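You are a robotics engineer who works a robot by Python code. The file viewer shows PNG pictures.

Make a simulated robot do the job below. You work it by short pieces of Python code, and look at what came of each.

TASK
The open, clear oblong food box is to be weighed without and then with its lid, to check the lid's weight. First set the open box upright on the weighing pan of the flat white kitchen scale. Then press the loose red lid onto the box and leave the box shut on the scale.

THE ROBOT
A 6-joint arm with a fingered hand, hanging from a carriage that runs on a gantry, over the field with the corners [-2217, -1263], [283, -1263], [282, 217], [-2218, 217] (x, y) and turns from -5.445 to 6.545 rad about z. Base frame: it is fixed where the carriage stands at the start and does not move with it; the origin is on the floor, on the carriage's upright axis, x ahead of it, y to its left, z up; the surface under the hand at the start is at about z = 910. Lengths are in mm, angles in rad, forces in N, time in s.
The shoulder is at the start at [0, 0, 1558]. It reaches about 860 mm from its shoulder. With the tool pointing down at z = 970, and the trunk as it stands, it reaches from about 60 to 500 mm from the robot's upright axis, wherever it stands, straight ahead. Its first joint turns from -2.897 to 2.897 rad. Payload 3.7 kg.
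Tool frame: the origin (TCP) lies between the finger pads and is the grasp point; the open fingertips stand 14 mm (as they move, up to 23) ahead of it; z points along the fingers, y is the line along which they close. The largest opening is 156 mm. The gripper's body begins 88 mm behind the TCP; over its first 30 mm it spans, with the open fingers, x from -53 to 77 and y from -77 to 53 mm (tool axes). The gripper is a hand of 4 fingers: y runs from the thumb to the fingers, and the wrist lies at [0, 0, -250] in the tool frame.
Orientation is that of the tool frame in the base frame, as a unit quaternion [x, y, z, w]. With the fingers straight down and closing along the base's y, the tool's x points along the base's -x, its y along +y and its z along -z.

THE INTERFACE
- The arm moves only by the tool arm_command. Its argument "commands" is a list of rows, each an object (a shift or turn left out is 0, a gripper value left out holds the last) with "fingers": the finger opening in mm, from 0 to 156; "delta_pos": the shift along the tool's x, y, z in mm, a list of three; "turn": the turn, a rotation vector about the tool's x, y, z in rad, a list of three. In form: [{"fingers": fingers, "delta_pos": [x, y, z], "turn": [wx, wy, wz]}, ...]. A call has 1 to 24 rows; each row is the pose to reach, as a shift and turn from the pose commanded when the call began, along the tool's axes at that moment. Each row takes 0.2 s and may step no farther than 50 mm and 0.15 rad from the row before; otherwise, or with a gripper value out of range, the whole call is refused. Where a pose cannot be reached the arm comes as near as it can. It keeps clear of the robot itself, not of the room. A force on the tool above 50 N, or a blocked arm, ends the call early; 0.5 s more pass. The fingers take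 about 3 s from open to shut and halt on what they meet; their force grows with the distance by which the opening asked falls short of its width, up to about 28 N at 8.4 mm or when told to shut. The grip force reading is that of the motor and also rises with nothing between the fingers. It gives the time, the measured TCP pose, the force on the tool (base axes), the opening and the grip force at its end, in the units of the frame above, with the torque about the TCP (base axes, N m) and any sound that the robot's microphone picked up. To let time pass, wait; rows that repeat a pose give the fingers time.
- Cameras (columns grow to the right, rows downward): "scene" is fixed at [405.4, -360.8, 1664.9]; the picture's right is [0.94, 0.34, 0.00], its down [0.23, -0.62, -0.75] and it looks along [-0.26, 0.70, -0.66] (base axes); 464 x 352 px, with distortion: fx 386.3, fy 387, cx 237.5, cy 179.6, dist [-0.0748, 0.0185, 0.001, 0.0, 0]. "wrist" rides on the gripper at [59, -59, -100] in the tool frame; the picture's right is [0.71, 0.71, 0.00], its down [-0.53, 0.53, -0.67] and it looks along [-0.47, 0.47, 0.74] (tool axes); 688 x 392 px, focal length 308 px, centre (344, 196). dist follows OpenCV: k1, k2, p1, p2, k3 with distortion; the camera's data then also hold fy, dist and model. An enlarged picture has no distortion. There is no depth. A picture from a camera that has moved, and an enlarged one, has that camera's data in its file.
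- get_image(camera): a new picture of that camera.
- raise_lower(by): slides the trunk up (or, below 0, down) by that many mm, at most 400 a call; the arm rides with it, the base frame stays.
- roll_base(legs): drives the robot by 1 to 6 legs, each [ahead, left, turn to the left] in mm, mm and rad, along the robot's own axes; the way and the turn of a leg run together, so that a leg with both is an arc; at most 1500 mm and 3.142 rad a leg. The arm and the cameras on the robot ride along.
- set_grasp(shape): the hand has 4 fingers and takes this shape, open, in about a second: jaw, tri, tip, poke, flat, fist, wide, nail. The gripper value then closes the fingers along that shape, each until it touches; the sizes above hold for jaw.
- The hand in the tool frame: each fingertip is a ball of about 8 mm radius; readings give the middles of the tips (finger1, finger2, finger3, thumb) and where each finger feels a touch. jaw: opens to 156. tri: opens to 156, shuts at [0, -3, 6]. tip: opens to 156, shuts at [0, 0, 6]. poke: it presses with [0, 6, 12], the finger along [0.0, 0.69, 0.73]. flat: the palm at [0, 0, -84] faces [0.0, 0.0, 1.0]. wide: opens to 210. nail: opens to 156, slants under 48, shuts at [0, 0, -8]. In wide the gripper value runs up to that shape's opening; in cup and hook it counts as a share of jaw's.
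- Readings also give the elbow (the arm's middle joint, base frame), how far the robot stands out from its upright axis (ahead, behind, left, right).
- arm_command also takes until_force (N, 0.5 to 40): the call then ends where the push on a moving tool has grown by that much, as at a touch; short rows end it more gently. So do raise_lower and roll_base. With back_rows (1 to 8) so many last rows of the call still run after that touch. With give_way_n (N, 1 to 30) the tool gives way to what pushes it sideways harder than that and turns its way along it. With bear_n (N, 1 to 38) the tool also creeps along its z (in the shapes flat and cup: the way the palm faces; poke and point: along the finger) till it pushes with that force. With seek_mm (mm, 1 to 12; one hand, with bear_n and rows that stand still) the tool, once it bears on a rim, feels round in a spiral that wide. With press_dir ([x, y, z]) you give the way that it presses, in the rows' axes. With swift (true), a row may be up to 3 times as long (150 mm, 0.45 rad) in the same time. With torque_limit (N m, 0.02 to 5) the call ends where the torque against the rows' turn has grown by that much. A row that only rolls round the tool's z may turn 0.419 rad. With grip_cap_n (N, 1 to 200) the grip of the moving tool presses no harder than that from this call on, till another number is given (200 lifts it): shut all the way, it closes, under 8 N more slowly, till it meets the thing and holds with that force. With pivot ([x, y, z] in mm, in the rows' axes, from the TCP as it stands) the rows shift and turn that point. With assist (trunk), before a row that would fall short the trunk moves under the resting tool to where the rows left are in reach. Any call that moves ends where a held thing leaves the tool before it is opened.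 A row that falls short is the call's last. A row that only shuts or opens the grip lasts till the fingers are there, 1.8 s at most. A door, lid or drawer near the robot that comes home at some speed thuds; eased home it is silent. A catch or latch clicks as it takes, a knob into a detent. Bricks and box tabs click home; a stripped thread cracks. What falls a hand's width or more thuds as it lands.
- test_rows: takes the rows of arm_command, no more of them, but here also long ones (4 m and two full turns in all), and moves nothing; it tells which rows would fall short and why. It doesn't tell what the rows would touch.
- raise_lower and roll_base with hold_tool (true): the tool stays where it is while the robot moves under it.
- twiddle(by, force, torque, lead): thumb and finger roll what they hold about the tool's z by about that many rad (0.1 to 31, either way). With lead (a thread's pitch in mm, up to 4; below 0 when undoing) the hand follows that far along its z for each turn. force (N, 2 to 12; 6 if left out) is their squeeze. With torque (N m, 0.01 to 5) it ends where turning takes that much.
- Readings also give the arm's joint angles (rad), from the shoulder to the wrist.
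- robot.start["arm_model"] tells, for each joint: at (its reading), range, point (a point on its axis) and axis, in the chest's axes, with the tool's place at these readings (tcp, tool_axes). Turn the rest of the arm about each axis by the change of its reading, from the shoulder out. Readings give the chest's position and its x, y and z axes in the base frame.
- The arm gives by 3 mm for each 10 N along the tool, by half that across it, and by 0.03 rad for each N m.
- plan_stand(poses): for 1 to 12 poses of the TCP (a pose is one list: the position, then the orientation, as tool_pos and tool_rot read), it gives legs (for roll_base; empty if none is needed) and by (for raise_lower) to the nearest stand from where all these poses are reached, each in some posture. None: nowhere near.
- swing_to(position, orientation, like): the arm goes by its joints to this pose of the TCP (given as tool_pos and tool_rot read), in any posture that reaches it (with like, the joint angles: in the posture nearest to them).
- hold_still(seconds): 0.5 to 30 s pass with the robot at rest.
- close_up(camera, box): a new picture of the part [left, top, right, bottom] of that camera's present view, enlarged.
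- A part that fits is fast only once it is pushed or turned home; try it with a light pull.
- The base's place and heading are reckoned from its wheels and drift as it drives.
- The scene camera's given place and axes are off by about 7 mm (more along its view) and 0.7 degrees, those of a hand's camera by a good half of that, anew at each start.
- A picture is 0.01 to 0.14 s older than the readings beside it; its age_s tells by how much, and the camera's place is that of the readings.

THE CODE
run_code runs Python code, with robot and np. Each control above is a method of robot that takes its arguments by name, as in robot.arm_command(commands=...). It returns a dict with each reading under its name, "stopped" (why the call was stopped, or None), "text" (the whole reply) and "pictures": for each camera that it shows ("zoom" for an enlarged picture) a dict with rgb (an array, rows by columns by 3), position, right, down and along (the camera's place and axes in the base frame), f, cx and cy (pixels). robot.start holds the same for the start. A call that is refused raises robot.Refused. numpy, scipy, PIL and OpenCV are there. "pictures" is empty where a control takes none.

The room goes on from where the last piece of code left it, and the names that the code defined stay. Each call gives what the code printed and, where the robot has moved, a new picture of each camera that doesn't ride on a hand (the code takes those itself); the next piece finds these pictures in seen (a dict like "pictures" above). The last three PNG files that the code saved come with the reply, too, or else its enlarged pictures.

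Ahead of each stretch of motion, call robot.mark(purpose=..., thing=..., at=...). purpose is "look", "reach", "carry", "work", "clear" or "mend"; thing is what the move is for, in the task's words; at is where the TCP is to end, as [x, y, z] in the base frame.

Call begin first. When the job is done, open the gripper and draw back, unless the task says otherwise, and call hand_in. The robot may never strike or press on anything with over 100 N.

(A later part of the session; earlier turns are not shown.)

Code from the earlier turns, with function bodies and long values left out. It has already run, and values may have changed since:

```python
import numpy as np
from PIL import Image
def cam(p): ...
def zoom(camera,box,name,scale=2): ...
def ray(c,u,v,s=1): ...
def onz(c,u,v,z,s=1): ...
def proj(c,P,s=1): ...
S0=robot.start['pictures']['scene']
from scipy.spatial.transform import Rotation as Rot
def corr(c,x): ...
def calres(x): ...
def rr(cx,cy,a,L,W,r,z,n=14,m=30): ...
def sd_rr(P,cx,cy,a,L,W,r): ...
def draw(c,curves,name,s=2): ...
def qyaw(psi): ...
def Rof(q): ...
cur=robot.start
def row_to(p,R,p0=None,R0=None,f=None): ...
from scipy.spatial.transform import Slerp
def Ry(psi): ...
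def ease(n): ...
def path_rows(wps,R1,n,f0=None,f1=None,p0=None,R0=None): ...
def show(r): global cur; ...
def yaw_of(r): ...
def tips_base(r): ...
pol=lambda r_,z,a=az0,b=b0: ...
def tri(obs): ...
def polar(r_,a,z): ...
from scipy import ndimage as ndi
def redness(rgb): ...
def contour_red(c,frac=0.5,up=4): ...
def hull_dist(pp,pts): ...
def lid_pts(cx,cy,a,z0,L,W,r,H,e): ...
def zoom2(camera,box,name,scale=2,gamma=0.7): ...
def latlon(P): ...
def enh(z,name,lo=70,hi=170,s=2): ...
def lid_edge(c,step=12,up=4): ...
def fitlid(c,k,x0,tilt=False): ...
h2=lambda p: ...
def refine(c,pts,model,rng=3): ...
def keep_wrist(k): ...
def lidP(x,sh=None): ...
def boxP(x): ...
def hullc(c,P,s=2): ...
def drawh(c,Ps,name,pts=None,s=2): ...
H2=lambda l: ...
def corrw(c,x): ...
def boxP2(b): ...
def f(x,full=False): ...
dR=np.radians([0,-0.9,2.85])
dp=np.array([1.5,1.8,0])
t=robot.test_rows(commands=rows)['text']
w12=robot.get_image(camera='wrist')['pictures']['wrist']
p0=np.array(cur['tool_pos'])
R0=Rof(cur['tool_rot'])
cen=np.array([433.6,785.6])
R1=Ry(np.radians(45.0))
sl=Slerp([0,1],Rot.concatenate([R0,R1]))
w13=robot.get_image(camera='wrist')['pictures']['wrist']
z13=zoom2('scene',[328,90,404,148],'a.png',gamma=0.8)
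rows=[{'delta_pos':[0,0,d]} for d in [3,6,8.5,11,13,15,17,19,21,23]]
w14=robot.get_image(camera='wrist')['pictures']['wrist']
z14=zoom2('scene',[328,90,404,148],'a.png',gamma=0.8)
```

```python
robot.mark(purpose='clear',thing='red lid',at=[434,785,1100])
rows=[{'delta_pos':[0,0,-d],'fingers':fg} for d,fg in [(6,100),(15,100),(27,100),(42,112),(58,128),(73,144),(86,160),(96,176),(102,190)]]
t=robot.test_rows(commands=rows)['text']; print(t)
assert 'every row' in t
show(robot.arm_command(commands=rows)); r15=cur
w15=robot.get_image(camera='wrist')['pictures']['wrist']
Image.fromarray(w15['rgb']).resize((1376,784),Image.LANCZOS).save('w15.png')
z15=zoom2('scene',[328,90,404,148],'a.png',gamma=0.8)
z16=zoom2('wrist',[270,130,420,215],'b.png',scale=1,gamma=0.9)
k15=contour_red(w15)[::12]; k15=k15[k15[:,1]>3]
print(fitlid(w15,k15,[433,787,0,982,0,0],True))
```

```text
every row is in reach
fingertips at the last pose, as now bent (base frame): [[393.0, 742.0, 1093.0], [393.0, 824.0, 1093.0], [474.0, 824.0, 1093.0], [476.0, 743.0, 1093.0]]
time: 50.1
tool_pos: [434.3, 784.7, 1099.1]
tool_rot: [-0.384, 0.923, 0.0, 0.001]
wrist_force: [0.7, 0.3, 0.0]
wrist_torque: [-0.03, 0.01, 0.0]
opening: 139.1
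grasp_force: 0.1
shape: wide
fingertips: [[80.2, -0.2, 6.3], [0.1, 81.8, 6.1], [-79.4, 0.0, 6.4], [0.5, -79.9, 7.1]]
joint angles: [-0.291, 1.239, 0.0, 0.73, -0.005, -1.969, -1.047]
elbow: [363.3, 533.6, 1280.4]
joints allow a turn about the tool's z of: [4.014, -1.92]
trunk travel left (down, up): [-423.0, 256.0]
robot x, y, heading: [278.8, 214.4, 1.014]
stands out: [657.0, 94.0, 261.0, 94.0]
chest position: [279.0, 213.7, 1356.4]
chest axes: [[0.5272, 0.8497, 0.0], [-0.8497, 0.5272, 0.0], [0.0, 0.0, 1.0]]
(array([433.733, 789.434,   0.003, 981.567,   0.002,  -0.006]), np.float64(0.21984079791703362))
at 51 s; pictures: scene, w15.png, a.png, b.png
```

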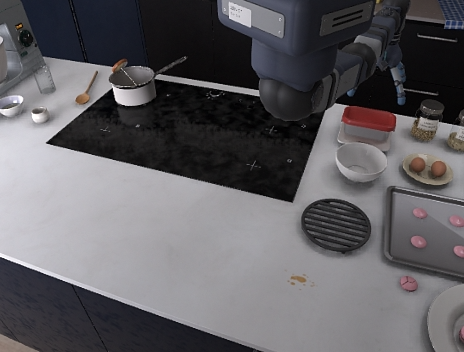

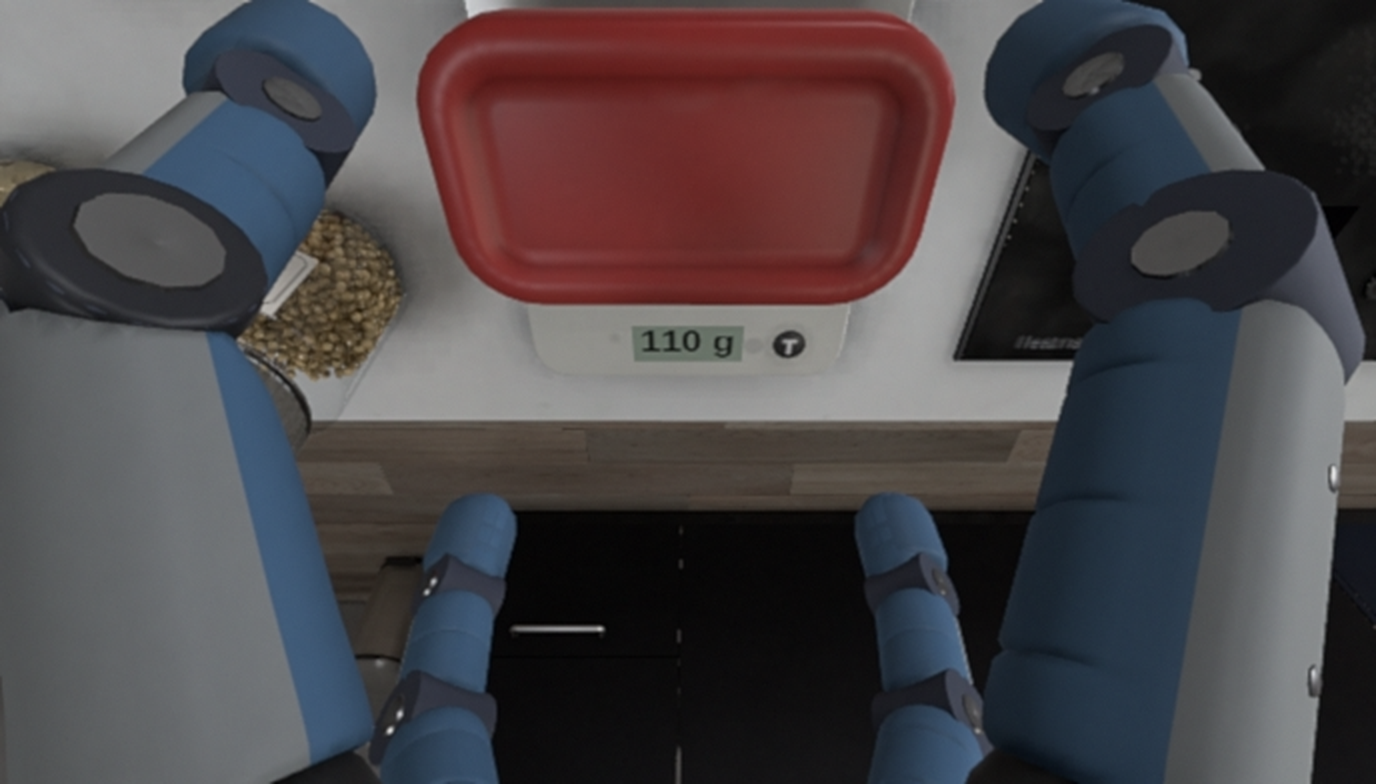

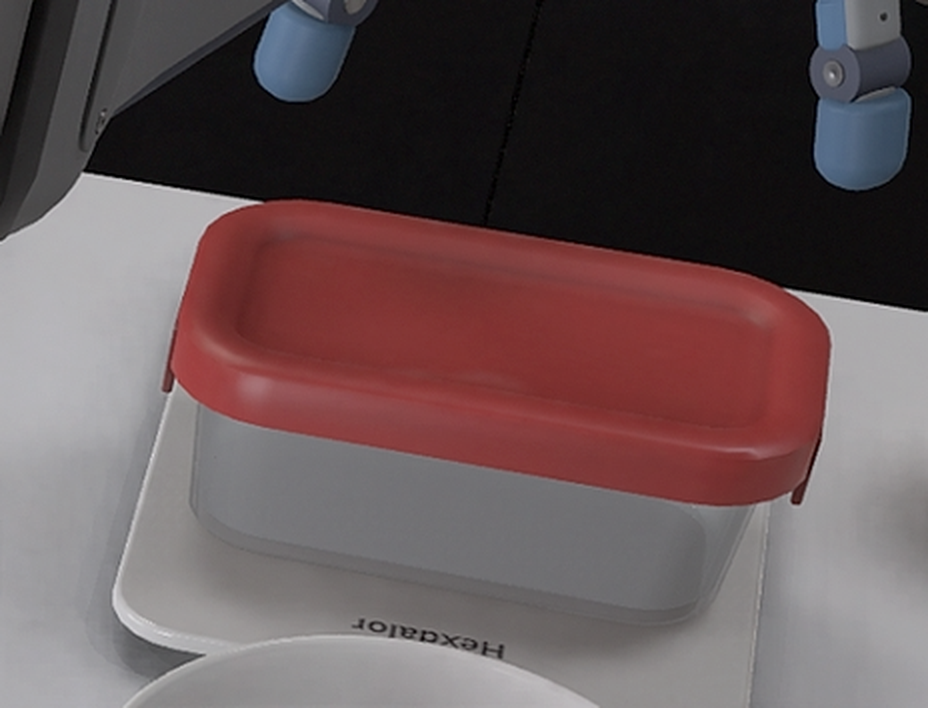

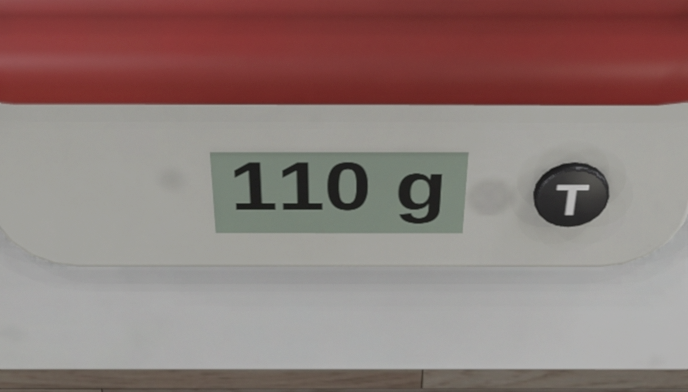

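```python
def edges(z,u):
    a=z['rgb'].astype(float); col=a[:,u-4:u+5].mean(1); rd=col[:,0]-0.5*(col[:,1]+col[:,2]); g=col.mean(1)
    v=np.arange(195,270); i=v[np.argmin(np.gradient(rd)[v])]; w=np.arange(i-2,i+3); gr=np.abs(np.gradient(rd)[w]); lid=(w*gr).sum()/gr.sum()
    v=np.arange(i+52,i+72); gg=np.gradient(ndi.gaussian_filter1d(g,0.7)); j=v[np.argmax(gg[v])]; w=np.arange(j-2,j+3); gr=np.clip(gg[w],0,None); bot=(w*gr).sum()/gr.sum()
    return round(lid,1),round(bot,1),round(bot-lid,1)
for n,z in [('before',z13),('pressed',z14),('after',z15)]: print(n,[edges(z,u) for u in (140,220,300)])
s1=robot.get_image(camera='scene')['pictures']['scene']
Image.fromarray(np.hstack([S0['rgb'],s1['rgb']])).resize((1856,704),Image.LANCZOS).save('cmp.png')
```

```text
before [(np.float64(214.9), np.float64(282.1), np.float64(67.3)), (np.float64(229.1), np.float64(297.6), np.float64(68.5)), (np.float64(243.3), np.float64(314.3), np.float64(71.0))]
pressed [(np.float64(216.2), np.float64(281.4), np.float64(65.3)), (np.float64(230.3), np.float64(297.2), np.float64(66.9)), (np.float64(244.8), np.float64(313.4), np.float64(68.6))]
after [(np.float64(214.8), np.float64(280.3), np.float64(65.4)), (np.float64(229.0), np.float64(295.6), np.float64(66.6)), (np.float64(243.2), np.float64(312.3), np.float64(69.1))]
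at 51 s; pictures: cmp.png
```

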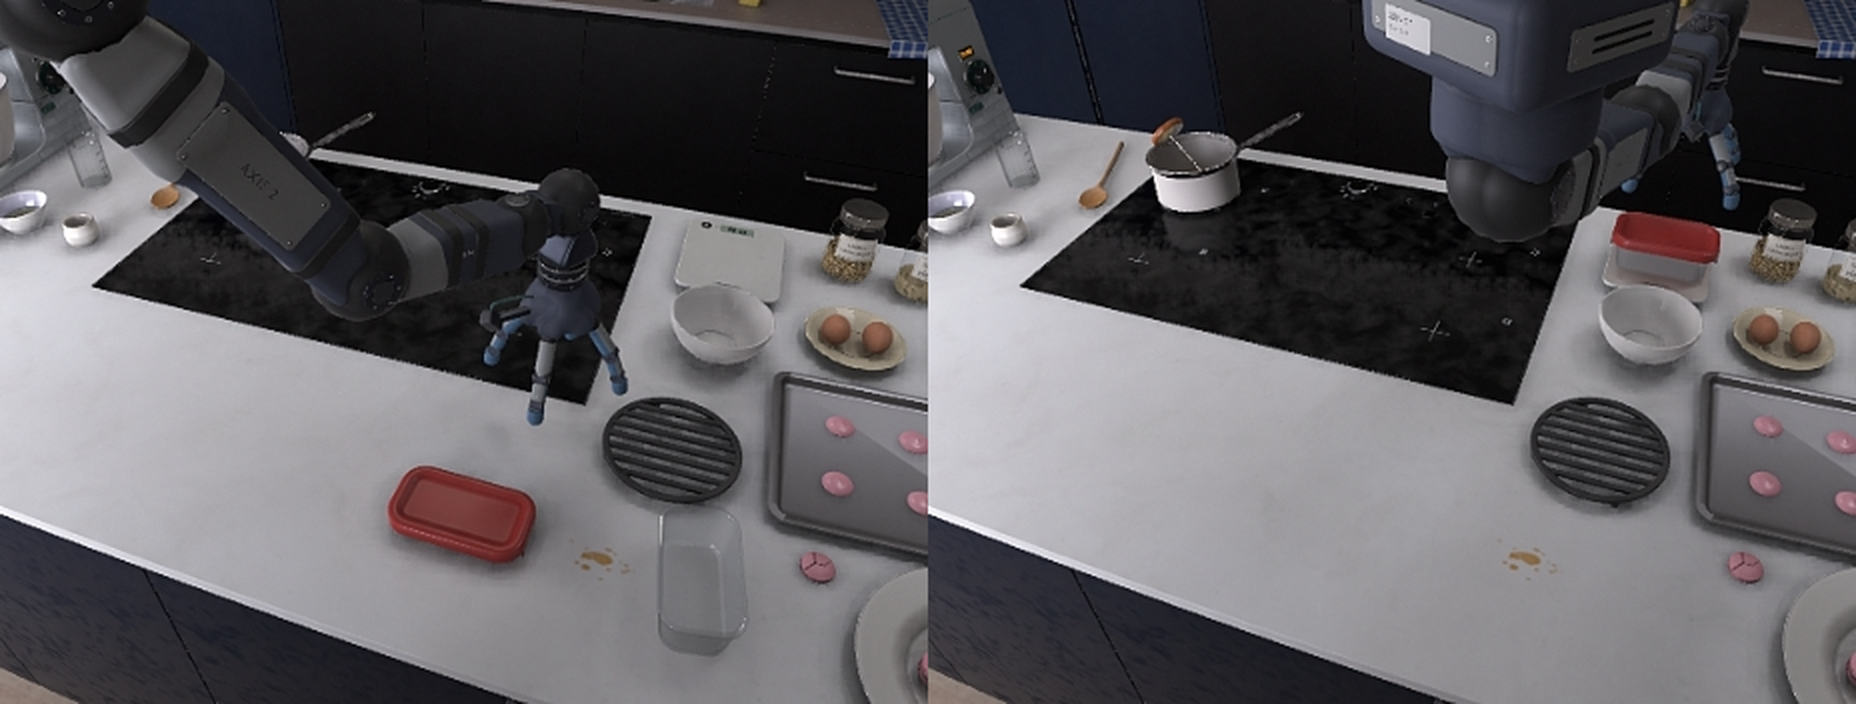

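Request:
hand_in()

```text
Handed in.
```

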